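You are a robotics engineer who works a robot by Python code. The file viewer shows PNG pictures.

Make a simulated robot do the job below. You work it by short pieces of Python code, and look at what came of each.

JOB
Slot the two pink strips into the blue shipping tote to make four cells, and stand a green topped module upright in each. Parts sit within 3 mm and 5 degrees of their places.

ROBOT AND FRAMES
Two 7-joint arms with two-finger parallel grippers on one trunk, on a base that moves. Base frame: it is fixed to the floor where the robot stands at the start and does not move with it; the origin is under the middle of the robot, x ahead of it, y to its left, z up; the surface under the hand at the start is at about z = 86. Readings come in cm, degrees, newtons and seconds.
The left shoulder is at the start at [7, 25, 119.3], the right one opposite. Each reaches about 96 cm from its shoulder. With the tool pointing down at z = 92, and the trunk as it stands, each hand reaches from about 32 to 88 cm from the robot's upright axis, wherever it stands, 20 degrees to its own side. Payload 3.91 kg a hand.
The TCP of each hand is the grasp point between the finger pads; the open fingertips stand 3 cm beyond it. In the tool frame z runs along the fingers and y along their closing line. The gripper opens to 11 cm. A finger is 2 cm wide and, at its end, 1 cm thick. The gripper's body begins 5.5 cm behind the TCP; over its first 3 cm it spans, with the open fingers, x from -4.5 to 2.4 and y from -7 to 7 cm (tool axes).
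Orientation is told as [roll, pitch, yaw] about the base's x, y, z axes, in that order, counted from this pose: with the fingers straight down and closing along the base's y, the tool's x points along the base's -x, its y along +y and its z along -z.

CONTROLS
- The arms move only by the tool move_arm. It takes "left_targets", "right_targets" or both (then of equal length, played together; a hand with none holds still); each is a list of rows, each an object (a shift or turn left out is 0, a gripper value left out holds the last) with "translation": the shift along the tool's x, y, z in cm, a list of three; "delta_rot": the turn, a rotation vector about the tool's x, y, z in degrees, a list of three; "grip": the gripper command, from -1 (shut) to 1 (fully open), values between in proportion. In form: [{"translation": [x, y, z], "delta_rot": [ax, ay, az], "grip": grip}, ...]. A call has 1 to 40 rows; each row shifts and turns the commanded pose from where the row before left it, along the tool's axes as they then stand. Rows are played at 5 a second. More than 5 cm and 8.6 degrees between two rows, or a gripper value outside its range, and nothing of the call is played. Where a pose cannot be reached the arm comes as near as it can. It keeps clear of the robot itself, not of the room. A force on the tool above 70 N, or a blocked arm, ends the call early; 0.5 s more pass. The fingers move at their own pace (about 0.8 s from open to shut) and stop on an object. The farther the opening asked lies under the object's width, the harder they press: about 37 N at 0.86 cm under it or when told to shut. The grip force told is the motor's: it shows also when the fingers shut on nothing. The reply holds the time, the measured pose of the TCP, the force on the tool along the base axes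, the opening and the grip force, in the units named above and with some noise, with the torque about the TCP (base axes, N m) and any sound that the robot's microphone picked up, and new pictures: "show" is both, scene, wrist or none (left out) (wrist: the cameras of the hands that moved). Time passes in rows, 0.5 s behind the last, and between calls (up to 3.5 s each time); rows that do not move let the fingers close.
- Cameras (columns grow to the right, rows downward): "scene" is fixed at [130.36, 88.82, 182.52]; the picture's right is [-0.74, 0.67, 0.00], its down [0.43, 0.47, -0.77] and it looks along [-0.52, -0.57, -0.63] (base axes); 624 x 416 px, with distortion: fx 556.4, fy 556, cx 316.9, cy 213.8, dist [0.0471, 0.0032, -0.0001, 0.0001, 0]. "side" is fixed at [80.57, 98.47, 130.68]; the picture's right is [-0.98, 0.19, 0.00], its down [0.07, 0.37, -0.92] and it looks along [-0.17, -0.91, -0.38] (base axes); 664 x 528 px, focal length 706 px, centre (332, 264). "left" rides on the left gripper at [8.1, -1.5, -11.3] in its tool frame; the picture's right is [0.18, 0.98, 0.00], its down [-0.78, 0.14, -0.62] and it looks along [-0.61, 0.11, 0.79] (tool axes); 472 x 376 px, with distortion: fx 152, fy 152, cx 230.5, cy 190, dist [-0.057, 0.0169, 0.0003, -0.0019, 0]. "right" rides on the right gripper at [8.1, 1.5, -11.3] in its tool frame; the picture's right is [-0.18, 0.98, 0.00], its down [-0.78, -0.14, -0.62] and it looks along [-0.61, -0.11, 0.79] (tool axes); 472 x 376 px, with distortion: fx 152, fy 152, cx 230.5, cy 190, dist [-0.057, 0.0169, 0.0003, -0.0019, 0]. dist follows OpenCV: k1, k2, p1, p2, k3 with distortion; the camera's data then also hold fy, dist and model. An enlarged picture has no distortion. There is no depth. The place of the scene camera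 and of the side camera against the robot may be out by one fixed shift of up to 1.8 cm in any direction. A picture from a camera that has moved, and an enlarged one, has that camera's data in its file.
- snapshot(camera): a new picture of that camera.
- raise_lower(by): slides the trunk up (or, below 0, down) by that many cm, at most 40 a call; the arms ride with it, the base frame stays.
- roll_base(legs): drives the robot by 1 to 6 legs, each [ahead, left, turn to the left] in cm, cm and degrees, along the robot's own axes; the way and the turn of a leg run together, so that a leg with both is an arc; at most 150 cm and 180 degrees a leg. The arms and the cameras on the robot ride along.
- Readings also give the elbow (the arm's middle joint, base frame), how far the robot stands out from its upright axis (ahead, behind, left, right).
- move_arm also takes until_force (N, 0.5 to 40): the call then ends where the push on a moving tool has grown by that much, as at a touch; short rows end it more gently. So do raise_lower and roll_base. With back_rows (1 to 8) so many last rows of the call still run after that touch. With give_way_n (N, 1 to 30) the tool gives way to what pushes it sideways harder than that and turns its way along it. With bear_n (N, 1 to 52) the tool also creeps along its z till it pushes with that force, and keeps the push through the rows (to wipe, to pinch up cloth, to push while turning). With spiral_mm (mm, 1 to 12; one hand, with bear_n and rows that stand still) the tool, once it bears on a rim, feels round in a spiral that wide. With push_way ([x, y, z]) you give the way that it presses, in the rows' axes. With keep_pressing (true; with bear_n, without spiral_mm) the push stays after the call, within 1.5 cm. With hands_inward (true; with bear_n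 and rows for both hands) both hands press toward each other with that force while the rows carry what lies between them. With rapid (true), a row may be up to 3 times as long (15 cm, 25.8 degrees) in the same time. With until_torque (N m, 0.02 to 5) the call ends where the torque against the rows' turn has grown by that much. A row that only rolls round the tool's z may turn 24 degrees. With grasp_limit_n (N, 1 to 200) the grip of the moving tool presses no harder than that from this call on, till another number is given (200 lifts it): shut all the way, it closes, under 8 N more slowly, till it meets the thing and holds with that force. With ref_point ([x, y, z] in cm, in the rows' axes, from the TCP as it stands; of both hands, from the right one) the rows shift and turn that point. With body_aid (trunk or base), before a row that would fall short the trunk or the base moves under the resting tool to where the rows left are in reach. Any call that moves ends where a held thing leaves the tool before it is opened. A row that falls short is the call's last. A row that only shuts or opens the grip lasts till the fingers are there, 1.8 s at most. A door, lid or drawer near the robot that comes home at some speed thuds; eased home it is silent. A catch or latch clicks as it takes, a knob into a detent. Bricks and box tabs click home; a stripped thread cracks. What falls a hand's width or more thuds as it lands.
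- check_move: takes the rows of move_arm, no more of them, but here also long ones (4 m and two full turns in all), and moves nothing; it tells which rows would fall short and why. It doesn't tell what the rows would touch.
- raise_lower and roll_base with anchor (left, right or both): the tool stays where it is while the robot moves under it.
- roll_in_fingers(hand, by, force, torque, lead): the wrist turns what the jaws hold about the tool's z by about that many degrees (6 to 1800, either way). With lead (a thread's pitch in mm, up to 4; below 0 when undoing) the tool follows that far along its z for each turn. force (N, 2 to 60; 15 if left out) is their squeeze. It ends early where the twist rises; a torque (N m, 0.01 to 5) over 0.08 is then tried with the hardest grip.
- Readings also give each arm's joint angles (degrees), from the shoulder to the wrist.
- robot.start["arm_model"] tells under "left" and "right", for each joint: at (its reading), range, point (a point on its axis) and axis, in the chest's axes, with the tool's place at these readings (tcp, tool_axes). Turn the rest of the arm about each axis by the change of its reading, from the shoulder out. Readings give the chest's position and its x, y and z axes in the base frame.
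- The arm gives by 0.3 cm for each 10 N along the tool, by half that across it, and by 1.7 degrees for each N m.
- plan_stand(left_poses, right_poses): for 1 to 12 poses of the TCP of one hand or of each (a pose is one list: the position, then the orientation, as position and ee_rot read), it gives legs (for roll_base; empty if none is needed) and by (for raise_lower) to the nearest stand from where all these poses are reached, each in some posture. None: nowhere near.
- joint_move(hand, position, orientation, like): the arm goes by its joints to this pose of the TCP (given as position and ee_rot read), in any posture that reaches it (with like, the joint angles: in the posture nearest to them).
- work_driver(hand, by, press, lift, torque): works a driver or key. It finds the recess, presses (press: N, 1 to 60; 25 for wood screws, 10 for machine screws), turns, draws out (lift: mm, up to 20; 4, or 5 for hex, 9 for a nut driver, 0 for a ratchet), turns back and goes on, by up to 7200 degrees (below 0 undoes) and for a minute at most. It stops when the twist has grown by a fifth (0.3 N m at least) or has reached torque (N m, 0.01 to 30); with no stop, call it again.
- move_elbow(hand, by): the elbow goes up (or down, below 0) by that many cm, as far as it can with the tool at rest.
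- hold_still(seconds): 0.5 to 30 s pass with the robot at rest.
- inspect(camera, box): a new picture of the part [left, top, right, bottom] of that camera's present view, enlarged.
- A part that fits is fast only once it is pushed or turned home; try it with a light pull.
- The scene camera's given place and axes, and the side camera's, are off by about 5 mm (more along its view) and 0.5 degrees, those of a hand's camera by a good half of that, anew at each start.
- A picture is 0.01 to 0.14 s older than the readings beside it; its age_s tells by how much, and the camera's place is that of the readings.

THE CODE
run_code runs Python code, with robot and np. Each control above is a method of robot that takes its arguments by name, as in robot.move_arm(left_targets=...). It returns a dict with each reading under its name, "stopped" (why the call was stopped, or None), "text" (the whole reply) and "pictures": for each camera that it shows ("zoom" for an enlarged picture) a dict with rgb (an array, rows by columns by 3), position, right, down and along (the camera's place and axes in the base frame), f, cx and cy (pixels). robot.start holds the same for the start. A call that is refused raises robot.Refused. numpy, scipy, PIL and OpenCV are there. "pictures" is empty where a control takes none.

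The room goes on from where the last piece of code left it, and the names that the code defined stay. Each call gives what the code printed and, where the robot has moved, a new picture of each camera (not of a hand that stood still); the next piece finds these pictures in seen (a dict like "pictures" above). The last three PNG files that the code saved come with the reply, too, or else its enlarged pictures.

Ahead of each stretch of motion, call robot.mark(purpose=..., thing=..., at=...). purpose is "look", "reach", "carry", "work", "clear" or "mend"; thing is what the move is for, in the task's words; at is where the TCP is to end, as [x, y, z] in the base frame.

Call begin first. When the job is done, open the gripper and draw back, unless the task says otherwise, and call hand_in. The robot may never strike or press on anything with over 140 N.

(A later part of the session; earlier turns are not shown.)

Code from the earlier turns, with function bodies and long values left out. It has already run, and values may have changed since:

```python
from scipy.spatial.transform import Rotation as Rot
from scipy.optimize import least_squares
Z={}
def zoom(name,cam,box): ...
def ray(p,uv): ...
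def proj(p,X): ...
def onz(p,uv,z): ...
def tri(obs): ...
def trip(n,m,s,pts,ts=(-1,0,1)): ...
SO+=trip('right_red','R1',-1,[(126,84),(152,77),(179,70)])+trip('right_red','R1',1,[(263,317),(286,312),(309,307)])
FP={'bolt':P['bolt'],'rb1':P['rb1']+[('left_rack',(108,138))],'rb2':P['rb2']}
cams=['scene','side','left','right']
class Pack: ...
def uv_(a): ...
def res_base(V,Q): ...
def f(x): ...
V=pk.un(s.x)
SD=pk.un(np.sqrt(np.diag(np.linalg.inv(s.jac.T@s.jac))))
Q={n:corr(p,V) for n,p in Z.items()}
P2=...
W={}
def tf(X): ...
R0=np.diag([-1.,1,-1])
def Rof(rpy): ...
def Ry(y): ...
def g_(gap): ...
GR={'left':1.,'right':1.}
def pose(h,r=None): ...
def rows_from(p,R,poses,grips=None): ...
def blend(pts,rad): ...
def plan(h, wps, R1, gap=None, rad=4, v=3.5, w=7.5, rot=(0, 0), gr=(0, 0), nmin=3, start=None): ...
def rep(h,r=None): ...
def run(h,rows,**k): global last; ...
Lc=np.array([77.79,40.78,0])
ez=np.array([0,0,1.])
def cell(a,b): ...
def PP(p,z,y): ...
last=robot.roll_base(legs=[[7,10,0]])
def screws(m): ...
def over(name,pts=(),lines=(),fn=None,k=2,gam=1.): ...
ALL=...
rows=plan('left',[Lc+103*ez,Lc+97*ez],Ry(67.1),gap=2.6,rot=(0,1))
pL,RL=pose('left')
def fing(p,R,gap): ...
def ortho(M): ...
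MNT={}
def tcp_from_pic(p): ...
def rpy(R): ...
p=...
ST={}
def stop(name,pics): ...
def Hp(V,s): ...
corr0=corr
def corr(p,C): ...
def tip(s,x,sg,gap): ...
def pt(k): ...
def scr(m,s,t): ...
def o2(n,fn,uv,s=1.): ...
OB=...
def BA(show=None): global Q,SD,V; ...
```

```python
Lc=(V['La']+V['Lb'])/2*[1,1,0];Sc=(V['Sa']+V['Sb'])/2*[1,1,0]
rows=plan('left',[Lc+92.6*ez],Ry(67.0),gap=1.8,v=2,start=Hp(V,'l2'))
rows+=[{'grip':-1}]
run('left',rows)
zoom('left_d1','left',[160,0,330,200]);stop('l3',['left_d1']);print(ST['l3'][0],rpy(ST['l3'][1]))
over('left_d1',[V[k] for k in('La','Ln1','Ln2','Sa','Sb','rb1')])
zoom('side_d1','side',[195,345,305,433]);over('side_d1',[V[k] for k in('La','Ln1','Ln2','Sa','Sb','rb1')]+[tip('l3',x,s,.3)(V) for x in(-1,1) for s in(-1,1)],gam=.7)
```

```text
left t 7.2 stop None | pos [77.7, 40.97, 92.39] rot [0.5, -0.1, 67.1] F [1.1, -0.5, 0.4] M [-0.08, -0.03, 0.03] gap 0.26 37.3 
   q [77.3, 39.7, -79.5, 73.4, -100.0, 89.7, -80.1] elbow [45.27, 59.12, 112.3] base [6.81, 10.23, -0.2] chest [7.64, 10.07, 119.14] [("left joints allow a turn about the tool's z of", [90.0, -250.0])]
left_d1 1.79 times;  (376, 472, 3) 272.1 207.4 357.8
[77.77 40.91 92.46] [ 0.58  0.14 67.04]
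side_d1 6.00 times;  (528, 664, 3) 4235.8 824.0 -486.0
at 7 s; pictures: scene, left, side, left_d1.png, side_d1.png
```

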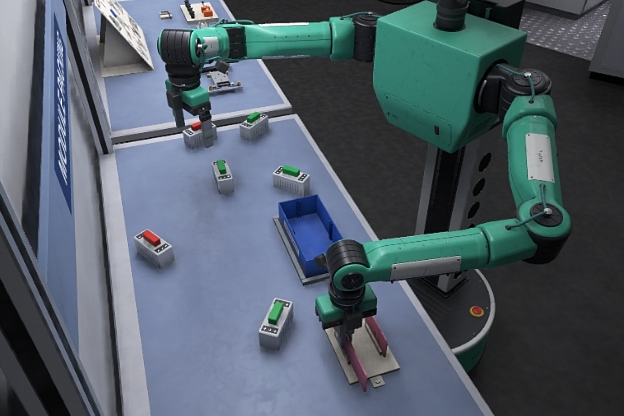

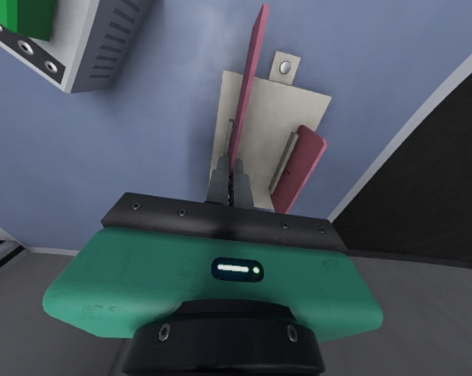

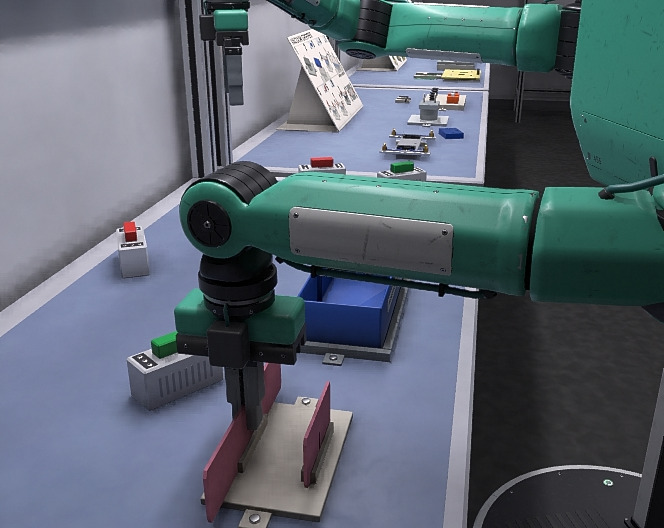

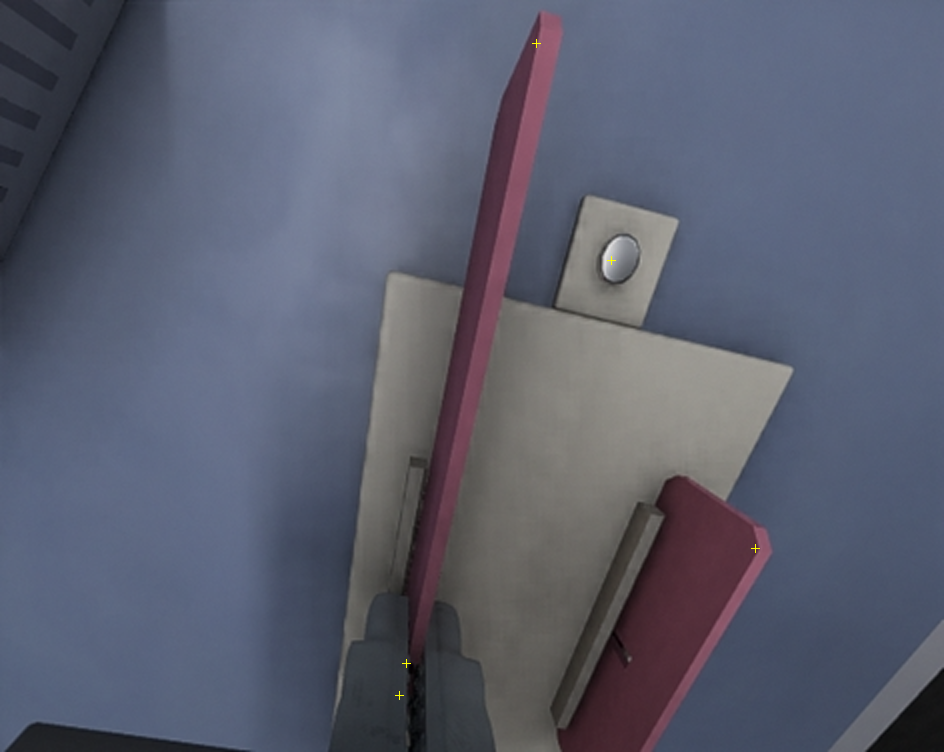

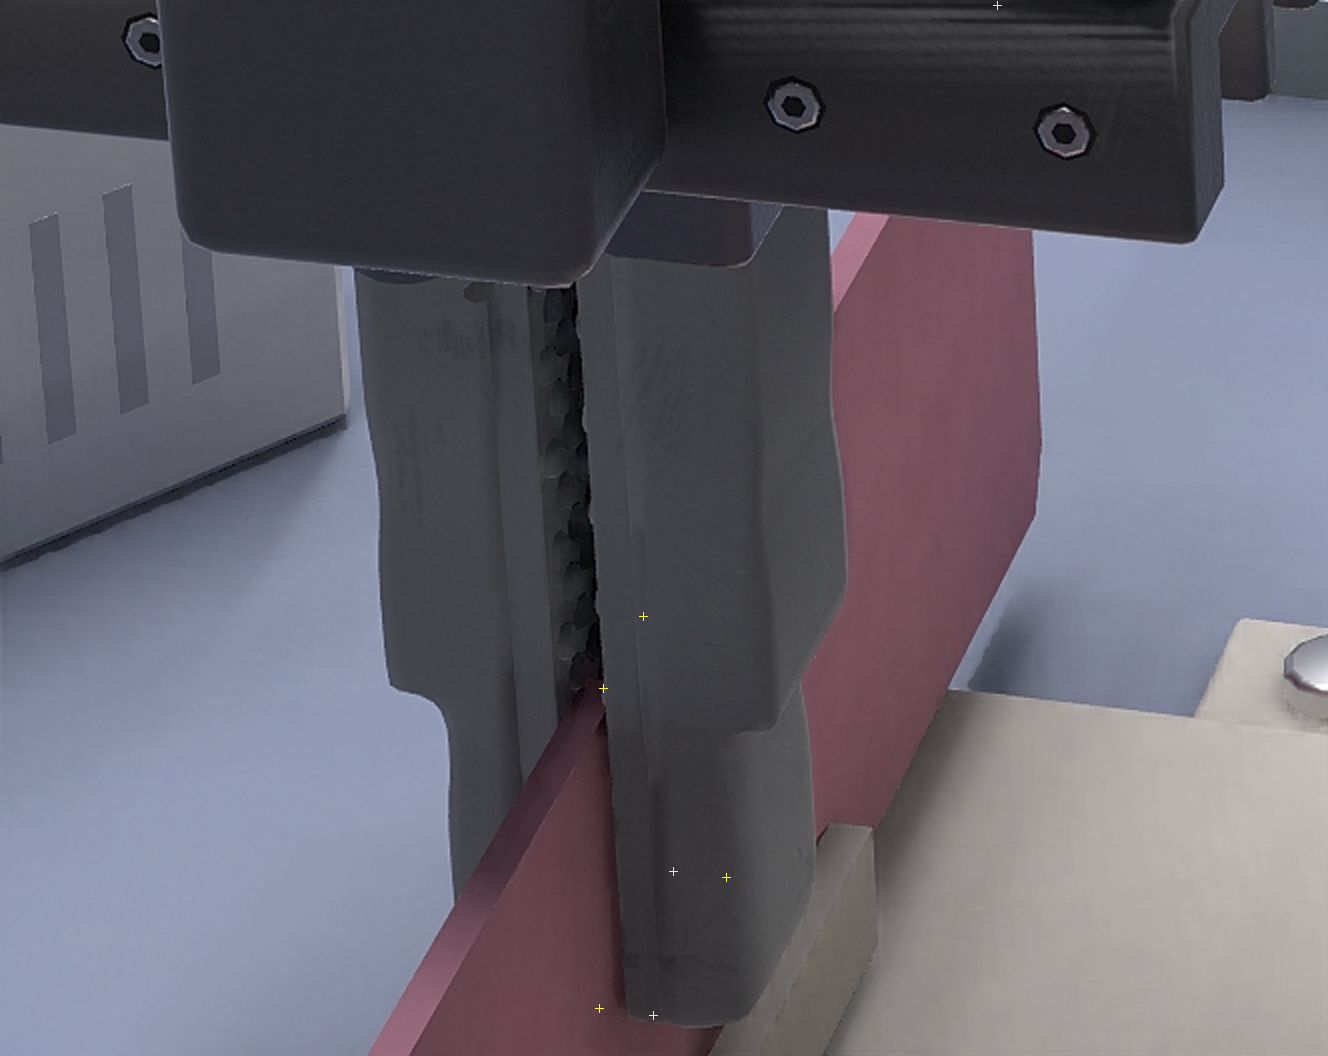

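```python
tu,tv=uv_(67.03)
Tc=((V['ribA_bot_+x']+V['ribA_bot_-x'])/2+10.69*tu)*[1,1,0];print(Tc)
CMD={'left':(np.array([77.93,40.89,92.46]),Rof([.35,.02,67.09]))}
def run(h,rows,**k):
    global last
    p,R=CMD.get(h) or pose(h)
    last=robot.move_arm(**{h+'_targets':rows},**k)
    for r in rows:
        if 'grip' in r: GR[h]=r['grip']
        p=p+R@np.array(r.get('translation',[0,0,0.]));R=R@Rot.from_rotvec(np.radians(r.get('delta_rot',[0,0,0.]))).as_matrix()
    CMD[h]=pose(h) if last['stopped'] else (p,R)
    rep(h);print('   cmd',p,rpy(R));return last
rows=plan('left',[Lc+101.5*ez,Tc+101.5*ez,Tc+99.0*ez],Ry(67.03),rad=[4,2.5],rot=(3,0),start=CMD['left'])
print(len(rows),robot.check_move(left_targets=rows)['text'])
robot.mark(purpose='carry',thing='long pink strip',at=[60.9,12.2,92.1])
run('left',rows)
zoom('left_e1','left',[120,0,370,200]);zoom('left_e2','left',[215,0,315,80]);stop('l4',['left_e1','left_e2']);print(ST['l4'][0],rpy(ST['l4'][1]))
def T(u,v,z): return Tc+u*tu+v*tv+z*ez
def ribs(): return [T(a*10.7,b*.5,92.2) for a in(-1,1) for b in(-1,1)]+[T(a*.5,b*4.7,92.2) for a in(-1,1) for b in(-1,1)]
over('left_e1',ribs(),gam=.6);over('left_e2',ribs(),gam=.6)
zoom('side_e1','side',[280,195,420,325]);over('side_e1',ribs(),gam=.7)
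```

```text
[60.9  12.22  0.  ]
15 every row is in reach
left t 11.2 stop None | pos [60.88, 12.54, 99.28] rot [0.0, -0.1, 67.1] F [0.5, -0.5, 0.3] M [-0.01, 0.04, 0.01] gap 0.26 37.0 
   q [80.3, 21.7, -79.5, 102.2, -97.6, 98.5, -33.8] elbow [51.27, 48.1, 113.34] base [6.8, 10.23, -0.2] chest [7.66, 9.93, 119.19] [("left joints allow a turn about the tool's z of", [130.0, -210.0])]
   cmd [60.9  12.22 99.  ] [ 0.    0.   67.03]
left_e1 1.79 times;  (376, 472, 3) 272.0 206.6 357.7
left_e2 4.33 times;  (376, 472, 3) 657.8 76.6 865.5
[60.87 12.38 99.12] [ 0.08  0.03 67.06]
side_e1 4.06 times;  (528, 664, 3) 2867.3 258.9 280.2
at 11 s; pictures: scene, left, side, left_e1.png, left_e2.png, side_e1.png
```

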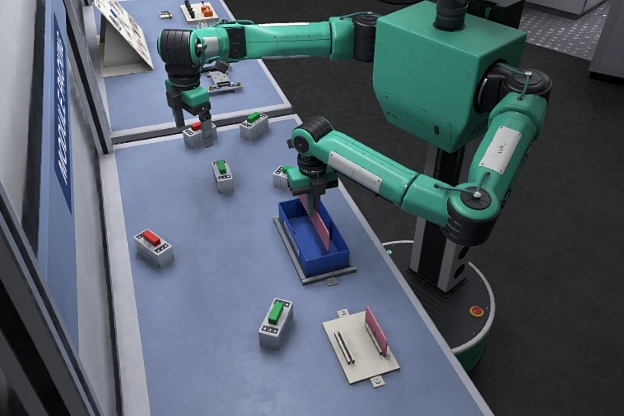

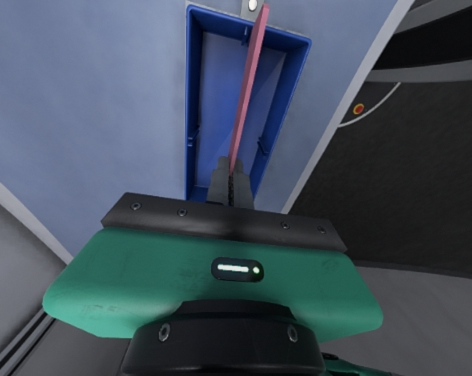

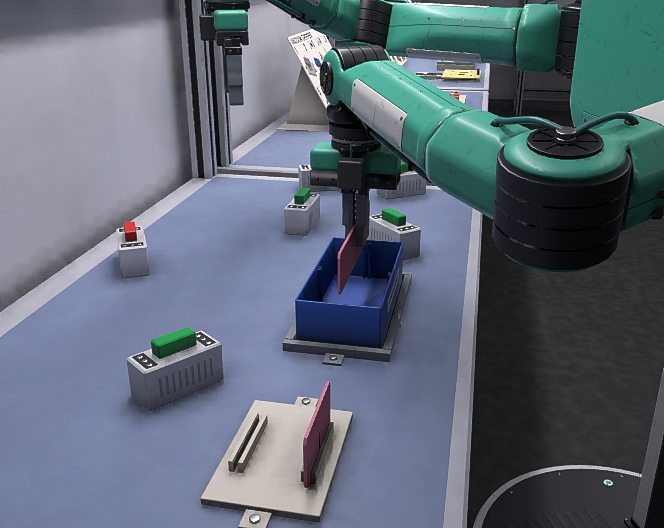

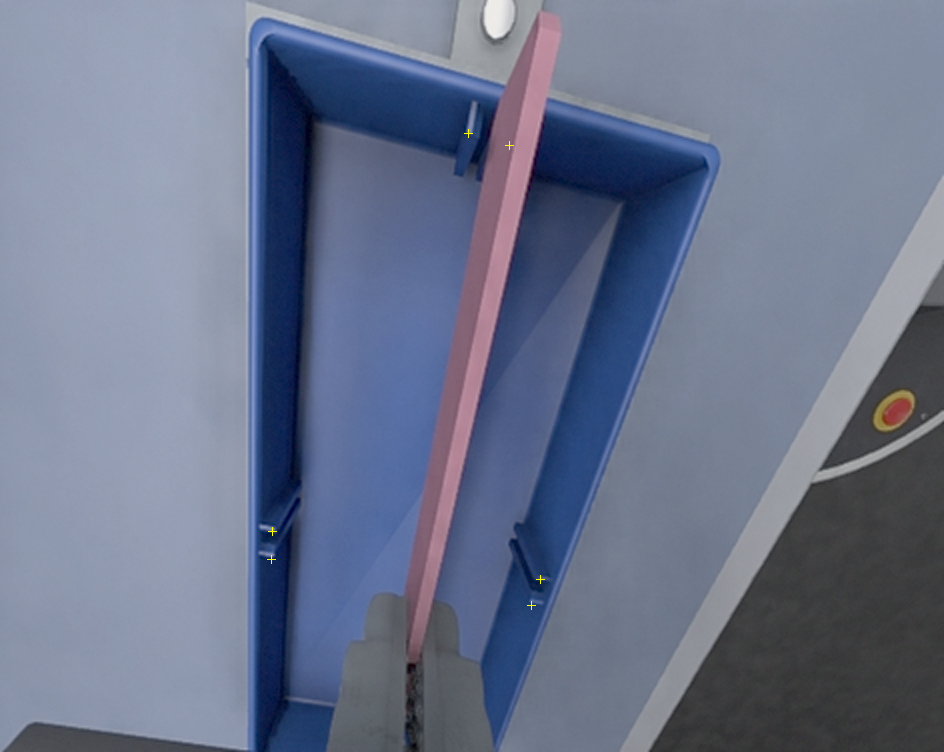

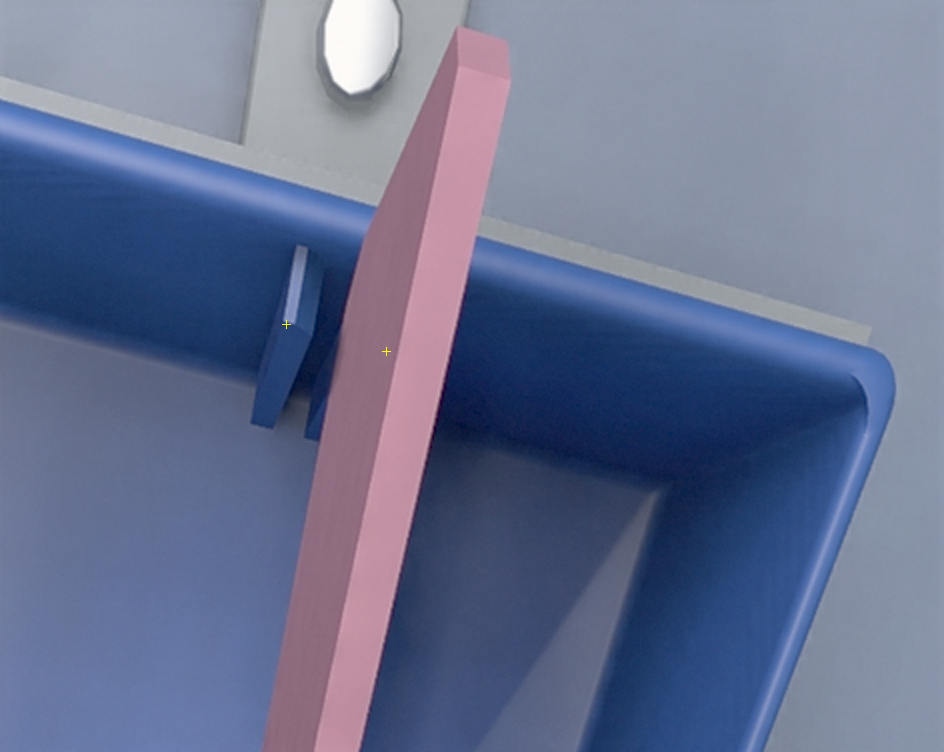

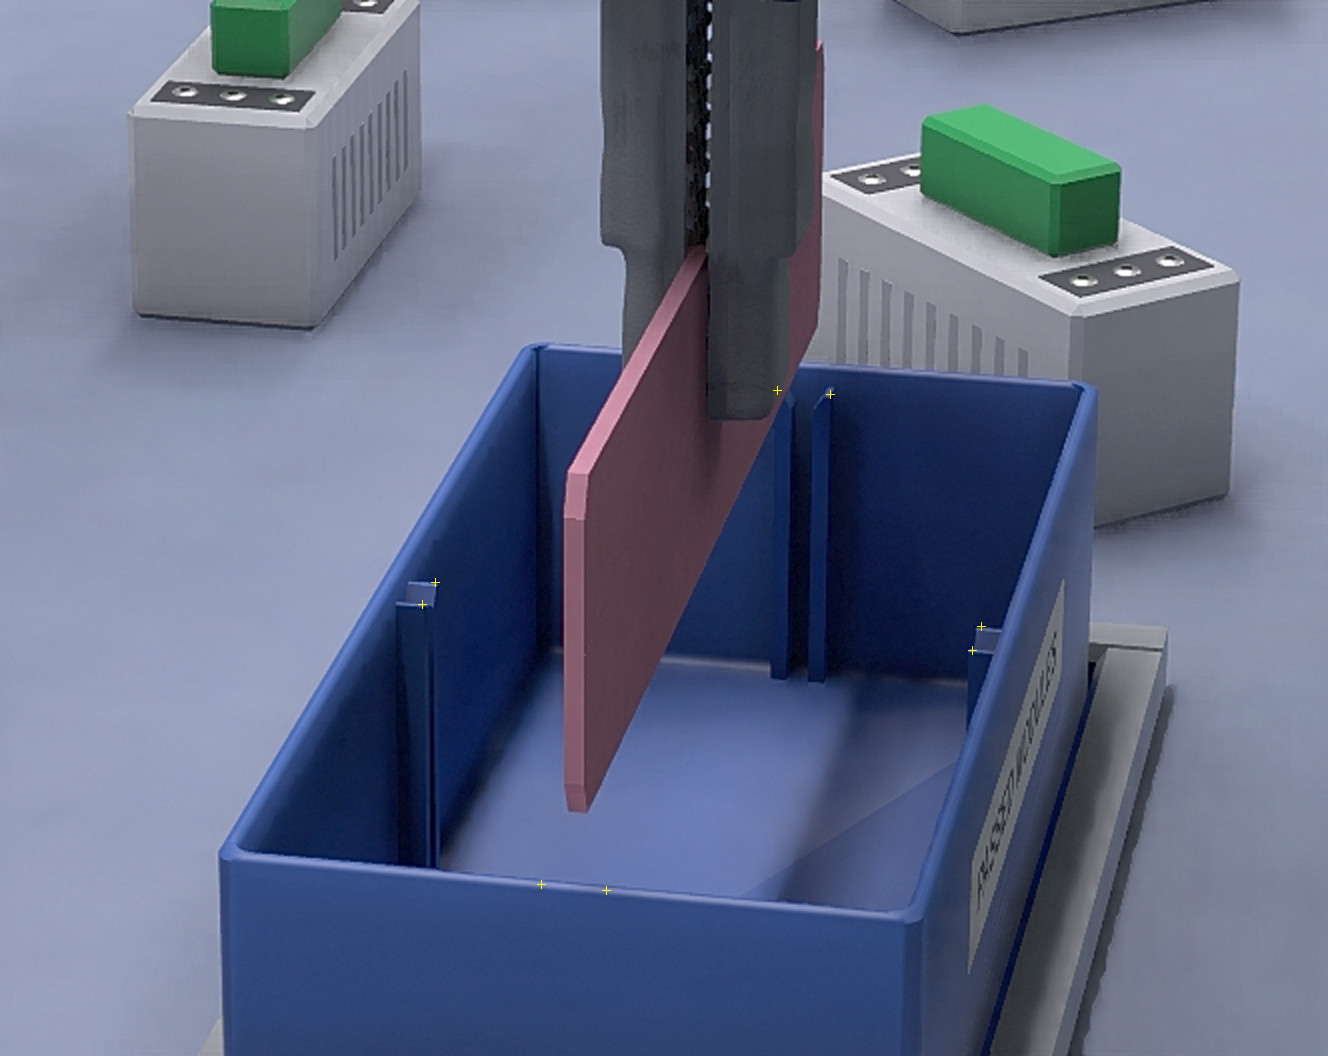

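```python
zoom('scene_e1','scene',[270,205,374,274]);over('scene_e1',ribs(),gam=.7)
zoom('left_e3','left',[175,105,295,200]);Z['left_e3']['stop']='l4';over('left_e3',ribs(),gam=.6)
```

```text
scene_e1 6.00 times;  (414, 624, 3) 3337.9 281.3 52.6
left_e3 3.84 times;  (376, 472, 3) 583.3 217.0 336.4
at 11 s; pictures: scene_e1.png, left_e3.png
```

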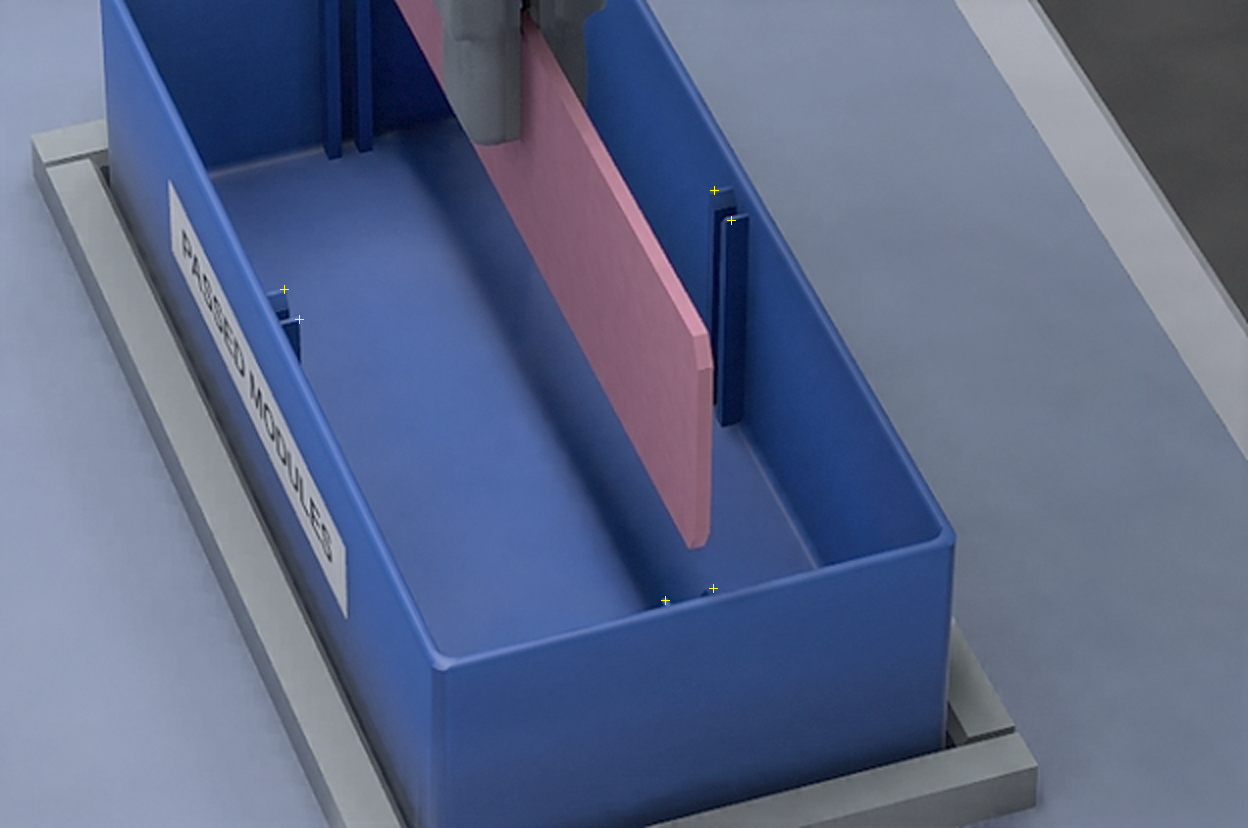

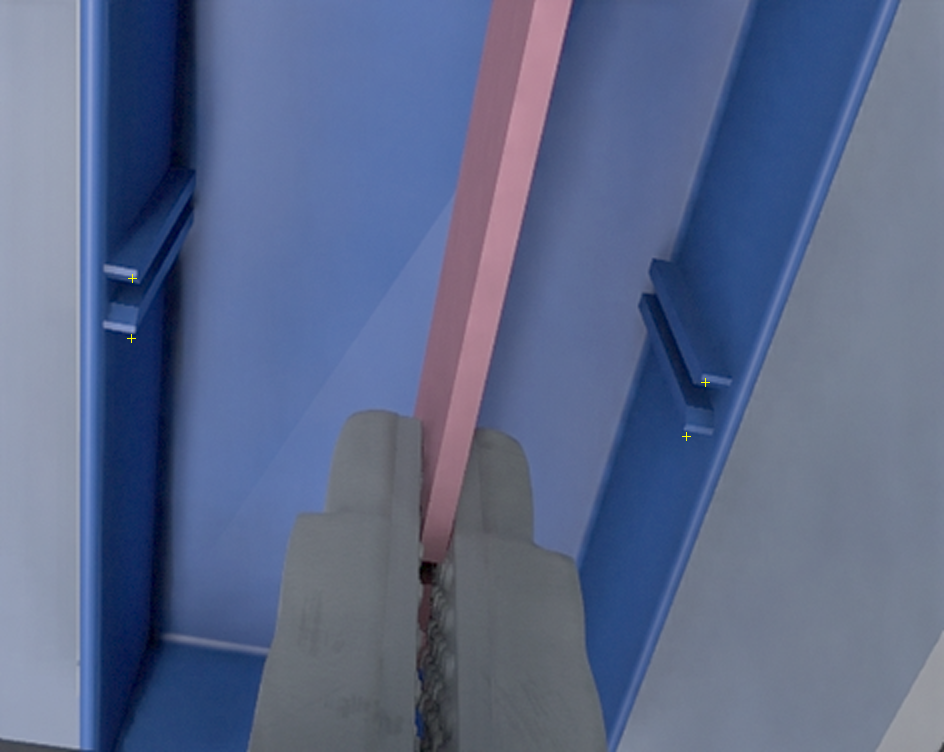

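```python
V['T']=np.array([Tc[0],Tc[1],67.03]);V['Tg']=np.array([10.7,4.7,.48,92.2,86.37,.365])
def Tp(V,u,v,z): a,b=uv_(V['T'][2]);return np.array([V['T'][0],V['T'][1],z])+u*a+v*b
def rtE(a,b): return lambda V:Tp(V,a*V['Tg'][0],b*V['Tg'][2],V['Tg'][3])
def rtS(a,b): return lambda V:Tp(V,a*V['Tg'][2],b*V['Tg'][1],V['Tg'][3])
def rbE(a,b): return lambda V:Tp(V,a*V['Tg'][0],b*V['Tg'][5],V['Tg'][4])
def o1(n,fn,uv,s=1.3): OB.append((n,fn,np.array(uv)+.5,s))
for n,uv in P2['ribA_bot_+x']: o1(n,rbE(-1,-1),uv)
for n,uv in P2['ribA_bot_-x']: o1(n,rbE(-1,1),uv)
o2('left_e2',rbE(-1,-1),(262,426));o2('left_e2',rtE(-1,-1),(290,322))
o2('side_e1',rtE(-1,1),(828,394));o1('side_rib',rtE(-1,-1),(355.5,92));o1('side_rib',rtE(-1,1),(393.5,94.5))
for (a,b),uv in {(-1,-1):(136,273),(1,-1):(134,329),(-1,1):(703,378),(1,1):(685,428)}.items(): o2('left_e3',rtS(a,b),uv)
for (a,b),uv in {(-1,-1):(436,584),(1,-1):(425,604),(-1,1):(977,628),(1,1):(971,650)}.items(): o2('side_e1',rtS(a,b),uv)
for (a,b),uv in {(-1,-1):(285,290),(1,-1):(298,318),(-1,1):(713,191),(1,1):(728,219)}.items(): o2('scene_e1',rtS(a,b),uv)
o2('scene_e1',rtE(1,-1),(664,602),2);o2('scene_e1',rtE(1,1),(710,590),2)
V['bu']=np.array([13.9,86.57])
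for n,uv in FP['bolt']: o1(n,lambda V:Tp(V,V['bu'][0],0,V['bu'][1]),uv)
o2('left_e1',lambda V:Tp(V,-V['bu'][0],0,V['bu'][1]),(498,15),2)
# held strip, in the tool frame: x offset, top z, turn about y, turn about z
V['Lh']=np.array([0,.25,0,0])
def held(s,key,x,dz):
    def fn(V):
        p,R=Hp(V,s);h=V[key];return p+R@(np.array([h[0],0,h[1]])+Rot.from_rotvec(np.radians([0,h[2],h[3]])).apply([x,0,dz]))
    return fn
o2('left_e2',held('l4','Lh',10.73,0),(484,72));o2('left_e2',held('l4','Lh',10.97,.65),(483,34),2);o2('left_e3',held('l4','Lh',.51,0),(434,561))
o2('side_e1',held('l4','Lh',-10.73,0),(577,474));o2('side_e1',held('l4','Lh',-10.97,.65),(574,517));o2('side_e1',held('l4','Lh',-10.8,5.46),(577,810))
o2('scene_e1',held('l4','Lh',-10.73,0),(701,335));o2('scene_e1',held('l4','Lh',-10.97,.65),(705,369));o2('scene_e1',held('l4','Lh',-10.8,5.46),(697,547))
BA(['T','Tg','Lh','Hl4','left','Sa','Sb'])
Tc=np.array([V['T'][0],V['T'][1],0]);tu,tv=uv_(V['T'][2])
for x in(10.8,-10.8): print(tf(held('l4','Lh',x,5.46)(V)),tf(held('l4','Lh',x,0)(V)))
print(tf(Hp(V,'l4')[0]),rpy(Hp(V,'l4')[1]))
```

```text
T [60.9  12.19 66.97] [0.05 0.05 0.1 ]
Tg [10.69  4.67  0.47 92.15 86.33  0.36] [0.03 0.01 0.01 0.07 0.07 0.01]
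Lh [ 0.1   0.09  0.42 -0.04] [0.03 0.06 0.25 0.12]
Hl4 [ 0.03  0.02  0.06  0.    0.01 -0.02] [0.04 0.05 0.06 0.1  0.1  0.09]
left [ 0.16  0.31  0.19  0.06  0.01 -0.25] [0.03 0.04 0.06 0.1  0.09 0.09]
Sa [69.6  39.18 92.17] [0.05 0.06 0.08]
Sb [73.3  47.93 92.19] [0.06 0.06 0.07]
rms 0.42810405935049206 [('left_e2', array([241.75,  17.25]), array([-1.25,  3.19]))]
[-10.74   0.08  93.71] [-10.7    0.07  99.17]
[10.86  0.11 93.54] [10.9   0.11 99.  ]
[ 0.2   0.09 99.18] [ 0.09  0.04 67.04]
at 11 s; pictures: none, as the robot has not moved
```

```python
p,R=CMD['left'];R1=Rot.from_rotvec(np.radians(-.45)*tv).as_matrix()@R;p1=p-.1*tu-.09*tv
dz=[.5,1.,1.5,2,2.5,3,3.5,4,4.5,5,5.5,6,6.4,6.75,7.0,7.2,7.35,7.5,7.6]
rows=rows_from(p,R,[(p1-d*ez,R1) for d in dz])
robot.mark(purpose='work',thing='long pink strip into the tote slots',at=[60.9,12.2,91.9])
run('left',rows,until_force=6);print(last['text'][:400])
zoom('side_f1','side',[280,205,420,325]);over('side_f1',[T(u,0,91.8) for u in(-10.73,10.73)],gam=.7)
zoom('scene_f1','scene',[260,190,380,275]);over('scene_f1',[T(u,0,91.8) for u in(-10.73,10.73)],gam=.7)
```

```text
left t 15.4 stop stopped in row 19 (left hand): the force on the tool changed by as much as was asked; the commanded pose now lies on the row's line, as far along as the tool got | pos [60.89, 12.19, 91.97] rot [-0.1, -0.1, 67.1] F [0.7, 0.9, -0.7] M [-0.02, -0.02, 0.04] gap 0.26 37.3 
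   q [75.1, 21.7, -83.8, 100.8, -103.7, 93.1, -35.0] elbow [50.73, 48.0, 109.96] base [6.81, 10.23, -0.2] chest [7.65, 9.93, 119.19] [("left joints allow a turn about the tool's z of", [130.0, -210.0]), ('stopped in row 19 (left hand)', "the force on the tool changed by as much as was asked; the commanded pose now lies on the row's line, as far along as the tool got")]
   cmd [60.95 12.1  91.4 ] [-0.   -0.45 67.03]
time: 15.4
left_position: [60.89, 12.19, 91.97]
left_ee_rot: [-0.1, -0.1, 67.1]
left_contact_force: [0.7, 0.9, -0.7]
left_moment: [-0.02, -0.02, 0.04]
left_finger_gap: 0.26
left_grip_force: 37.3
left_joint angles: [75.1, 21.7, -83.8, 100.8, -103.7, 93.1, -35.0]
left_elbow: [50.73, 48.0, 109.96]
right_position: [74.53, -14.49, 114.61]
right_ee_rot: [0.1, 0.0, 0.2]
right_contact_force: [0.0, -0.2, -
side_f1 4.40 times;  (528, 664, 3) 3106.3 252.8 259.6
scene_f1 4.87 times;  (414, 624, 3) 2709.0 296.7 115.9
at 15 s; pictures: scene, left, side, side_f1.png, scene_f1.png
```

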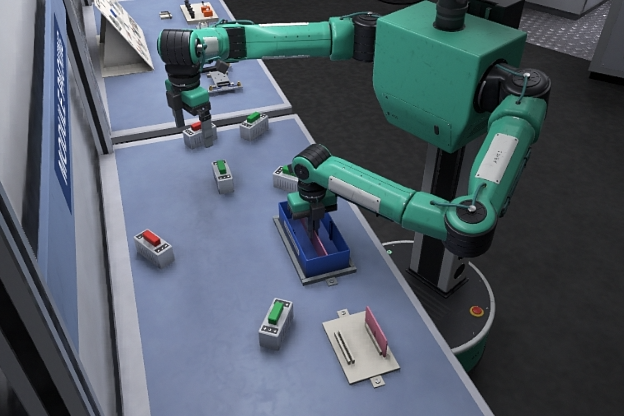

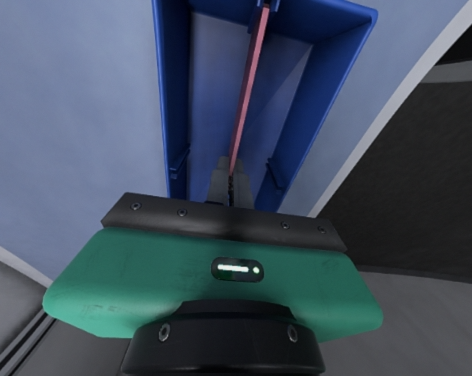

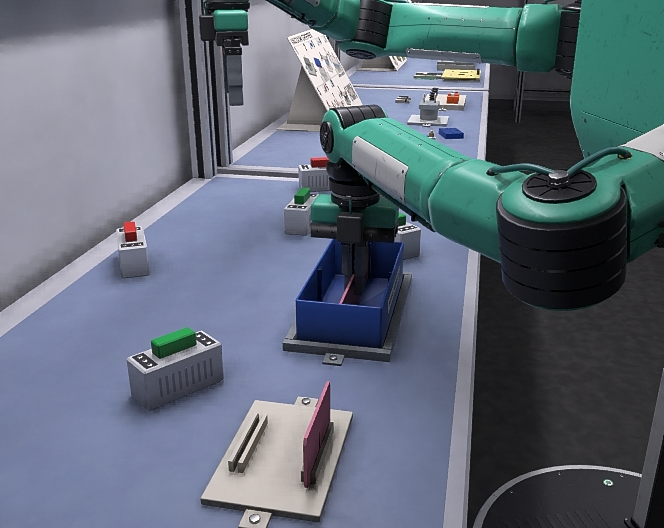

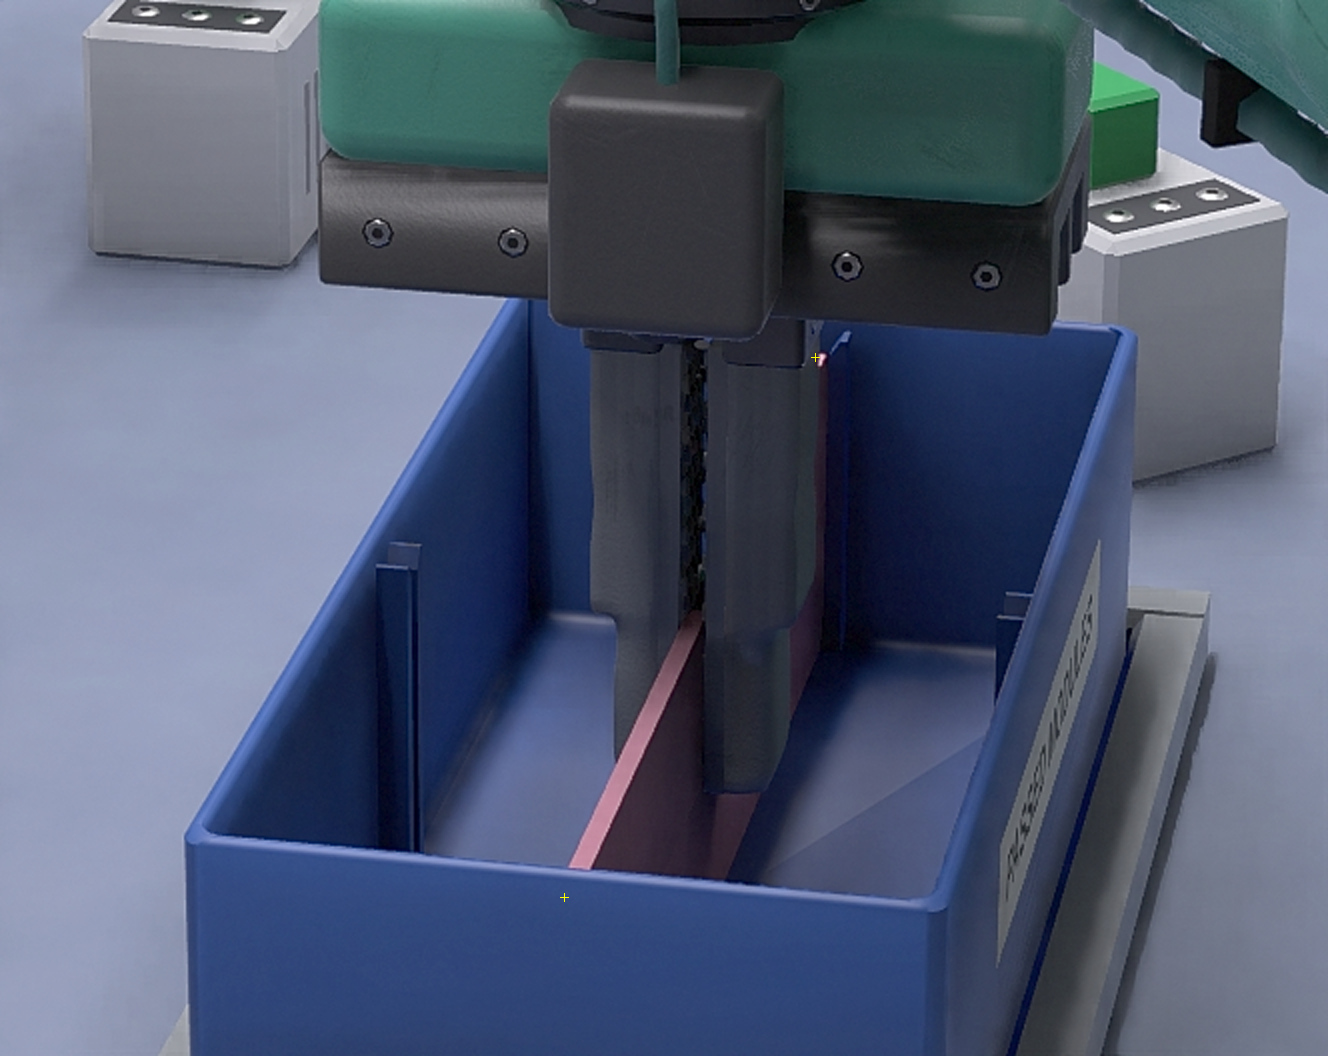

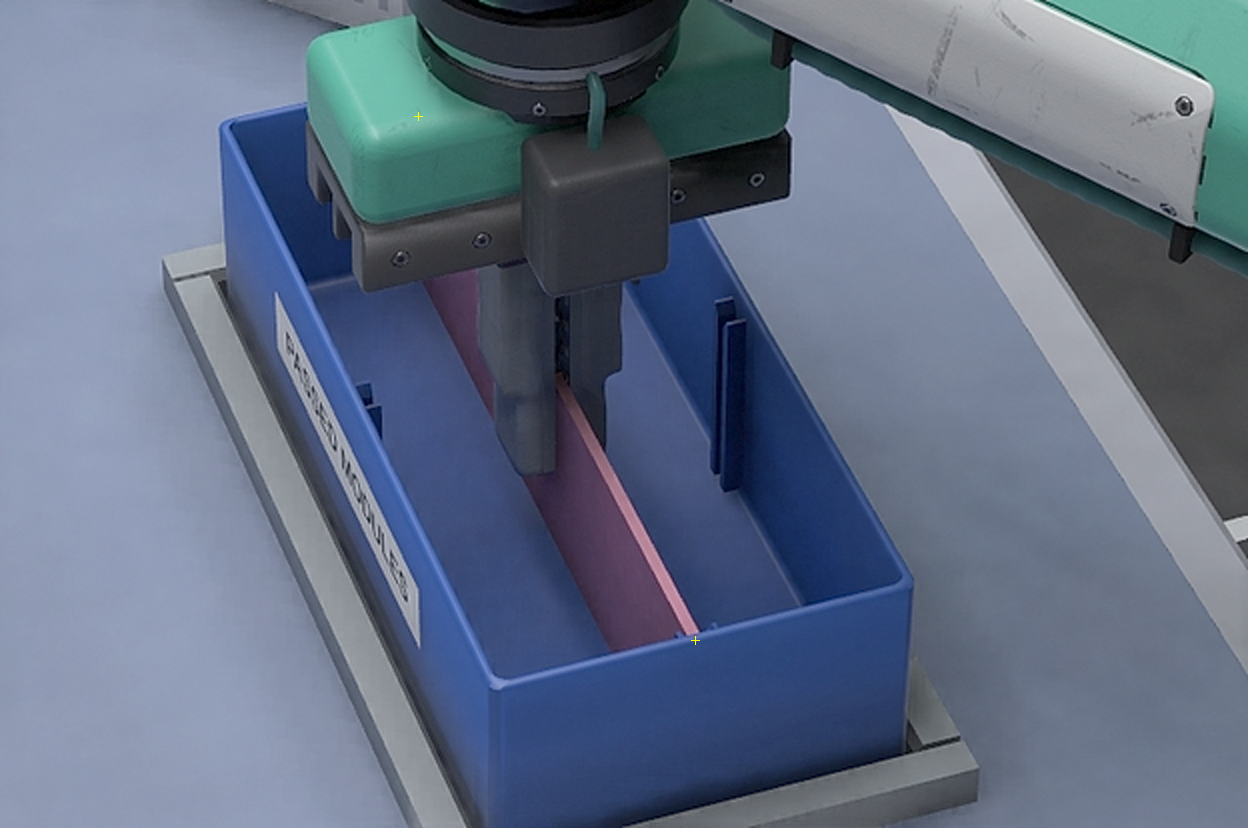

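```python
CMD['left']=(np.array([60.95,12.10,91.95]),Rof([0,-.45,67.03]))
Sc=(V['Sa']+V['Sb'])/2*[1,1,0];Sg=Sc+1.9*tu
p0=CMD['left'][0]*[1,1,0]
rows=plan('left',[p0+100*ez,Sg+100*ez,Sg+92.5*ez],Ry(67.0),rad=4,rot=(4,4),start=CMD['left'])
print(len(rows),robot.check_move(left_targets=rows)['text'])
robot.mark(purpose='clear',thing='long pink strip',at=[60.95,12.1,91.95])
run('left',[{'grip':g_(2.2)}])
robot.mark(purpose='reach',thing='short pink strip',at=[float(Sg[0]),float(Sg[1]),92.5])
run('left',rows)
zoom('left_g1','left',[160,60,330,200]);stop('l5',['left_g1']);over('left_g1',[V[k] for k in('Sa','Sb','rb1','rb2')])
zoom('scene_g1','scene',[260,190,380,275]);over('scene_g1',[T(u,0,91.8) for u in(-10.73,10.73,-.51,.51)],gam=.7)
```

```text
16 every row is in reach
left t 16.1 stop None | pos [60.91, 12.18, 91.97] rot [-0.1, -0.4, 67.1] F [0.0, 0.0, -0.4] M [0.01, -0.03, 0.03] gap 2.28 0.0 
   q [75.2, 21.5, -84.0, 100.8, -104.0, 93.3, -34.8] elbow [50.99, 47.76, 109.76] base [6.81, 10.23, -0.2] chest [7.66, 9.92, 119.19] [('left_mean force', [-0.02, -0.07, -0.05]), ('right_mean force', [-0.2, -0.05, -0.08]), ("left joints allow a turn about the tool's z of", [130.0, -210.0])]
   cmd [60.95 12.1  91.95] [-0.   -0.45 67.03]
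left t 20.2 stop None | pos [72.17, 45.47, 92.37] rot [0.0, 0.1, 67.0] F [0.1, -0.2, -0.3] M [-0.03, -0.06, 0.02] gap 2.28 0.0 
   q [74.4, 50.5, -77.8, 86.0, -99.9, 89.2, -78.6] elbow [40.47, 64.61, 112.28] base [6.8, 10.23, -0.2] chest [7.58, 9.95, 119.19] [("left joints allow a turn about the tool's z of", [90.0, -250.0])]
   cmd [72.2  45.31 92.5 ] [ 0.  0. 67.]
left_g1 2.56 times;  (376, 472, 3) 389.2 195.2 349.9
scene_g1 4.87 times;  (414, 624, 3) 2709.0 296.7 115.9
at 20 s; pictures: scene, left, side, left_g1.png, scene_g1.png
```

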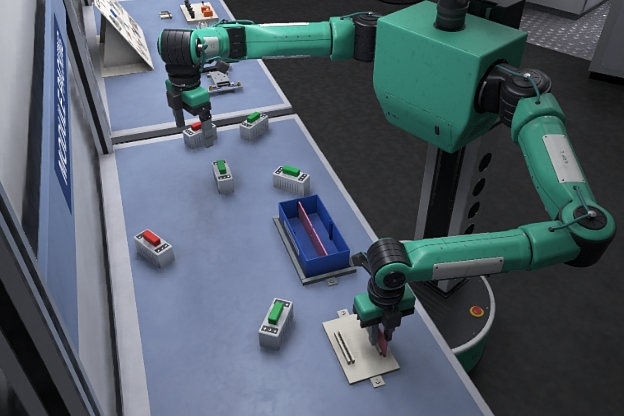

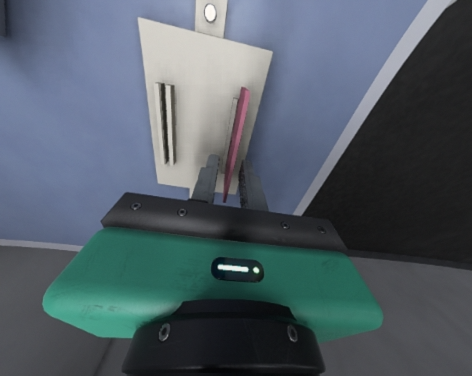

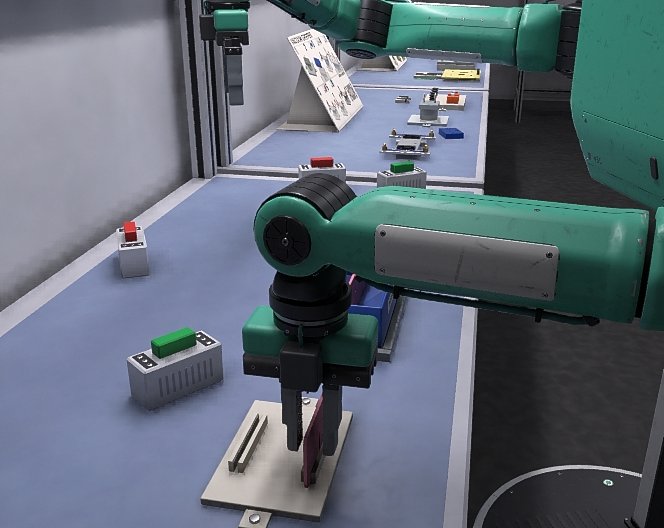

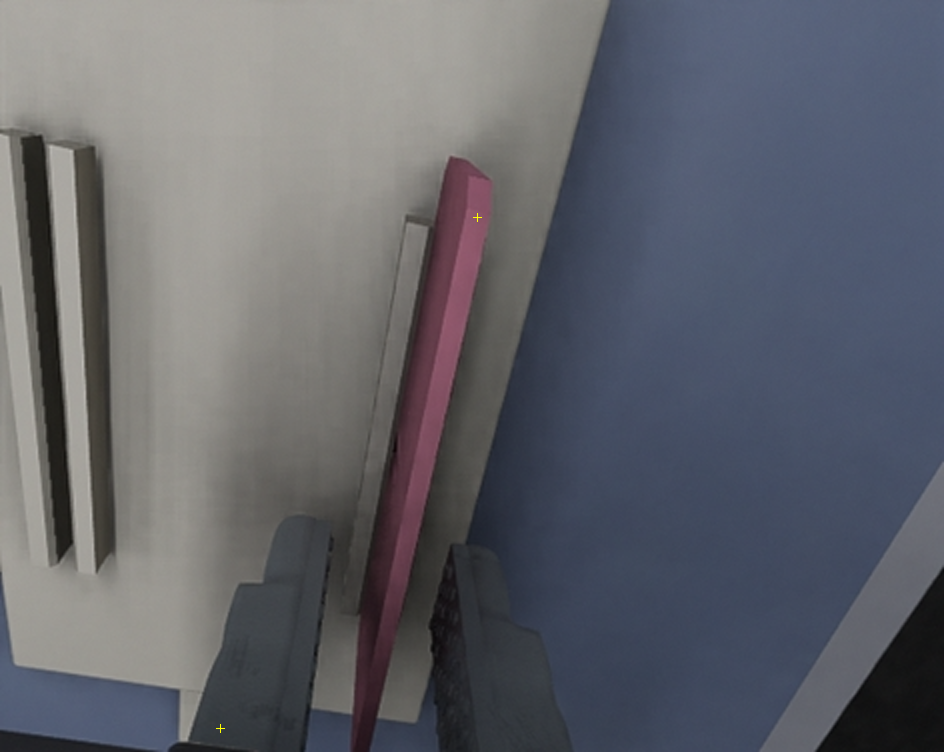

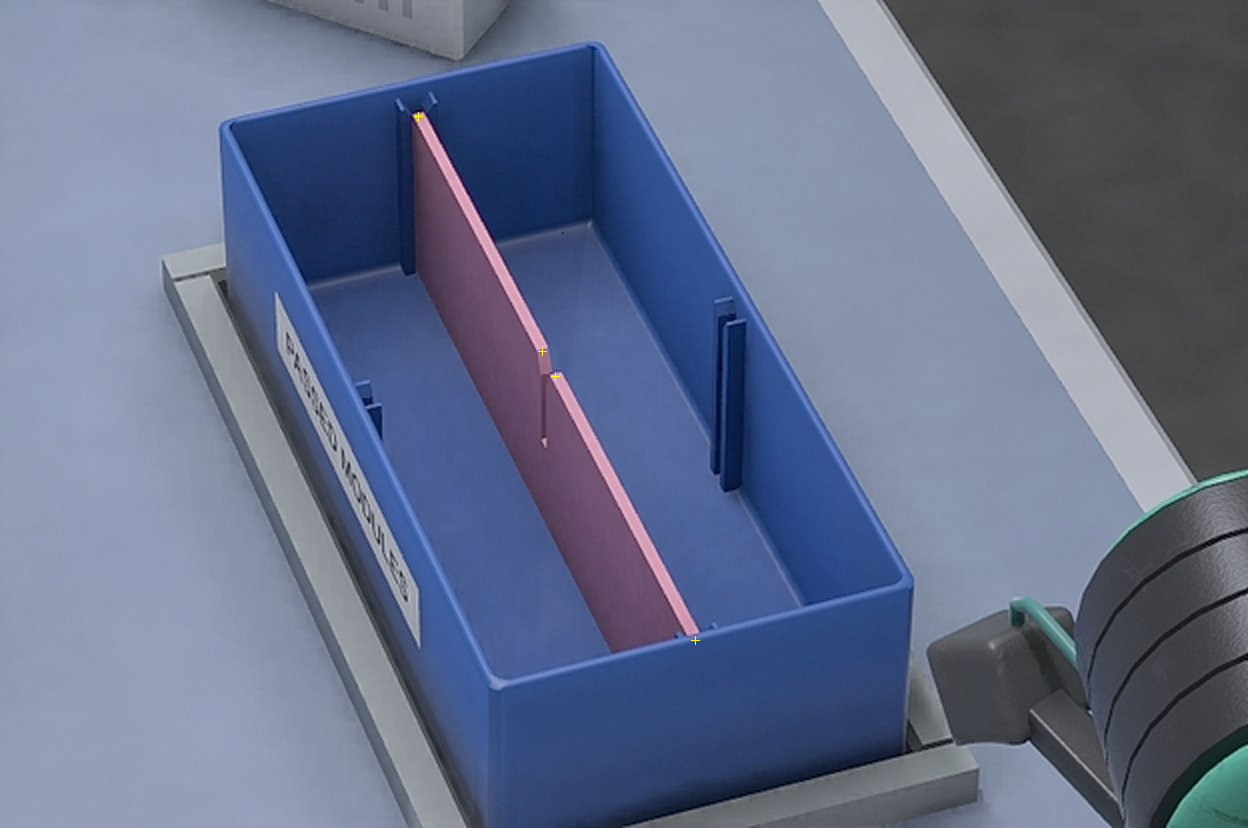

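```python
run('left',[{'grip':-1}])
assert .15<last['left_finger_gap']<.4
St=Tc-1.95*tv
rows=plan('left',[Sg+101.5*ez,St+101.5*ez,St+98.8*ez],Ry(-23.03),rad=[4,2.7],rot=(4,.5),start=CMD['left'])
print(len(rows),robot.check_move(left_targets=rows)['text'])
robot.mark(purpose='carry',thing='short pink strip',at=[float(St[0]),float(St[1]),92.0])
run('left',rows)
zoom('left_h1','left',[160,60,310,200]);stop('l6',['left_h1']);print(tf(ST['l6'][0]),rpy(ST['l6'][1]))
over('left_h1',ribs(),gam=.6)
zoom('side_h1','side',[297,205,407,293]);over('side_h1',ribs(),gam=.7)
zoom('scene_h1','scene',[260,185,364,254]);over('scene_h1',ribs(),gam=.7)
```

```text
left t 20.8 stop None | pos [72.14, 45.49, 92.35] rot [0.1, 0.1, 67.0] F [-0.2, -0.4, 0.3] M [-0.01, -0.01, -0.01] gap 0.23 37.4 
   q [74.3, 50.5, -77.8, 86.0, -99.9, 89.2, -78.6] elbow [39.89, 64.58, 112.34] base [6.8, 10.23, -0.2] chest [7.58, 9.95, 119.19] [('left_mean force', [0.15, -0.35, 0.17]), ('right_mean force', [0.06, -0.22, -0.25]), ("left joints allow a turn about the tool's z of", [90.0, -250.0])]
   cmd [72.2  45.31 92.5 ] [ 0.  0. 67.]
18 every row is in reach
left t 25.1 stop None | pos [62.76, 11.34, 98.74] rot [-0.2, -0.2, -22.7] F [-0.1, 1.0, 0.2] M [0.01, 0.0, 0.01] gap 0.23 36.9 
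   q [82.3, 20.0, -81.8, 98.2, -96.7, 96.1, -125.6] elbow [51.96, 47.0, 114.09] base [6.8, 10.23, -0.2] chest [7.76, 9.92, 119.02] [("left joints allow a turn about the tool's z of", [40.0, -300.0])]
   cmd [62.69 11.43 98.8 ] [  0.     0.   -23.03]
left_h1 2.57 times;  (376, 472, 3) 390.8 222.3 350.1
[-0.04 -2.   98.85] [ -0.18  -0.11 -22.81]
side_h1 6.00 times;  (528, 664, 3) 4235.8 212.0 354.0
scene_h1 5.99 times;  (414, 624, 3) 3333.9 341.4 172.6
at 25 s; pictures: scene, left, side, left_h1.png, side_h1.png, scene_h1.png
```

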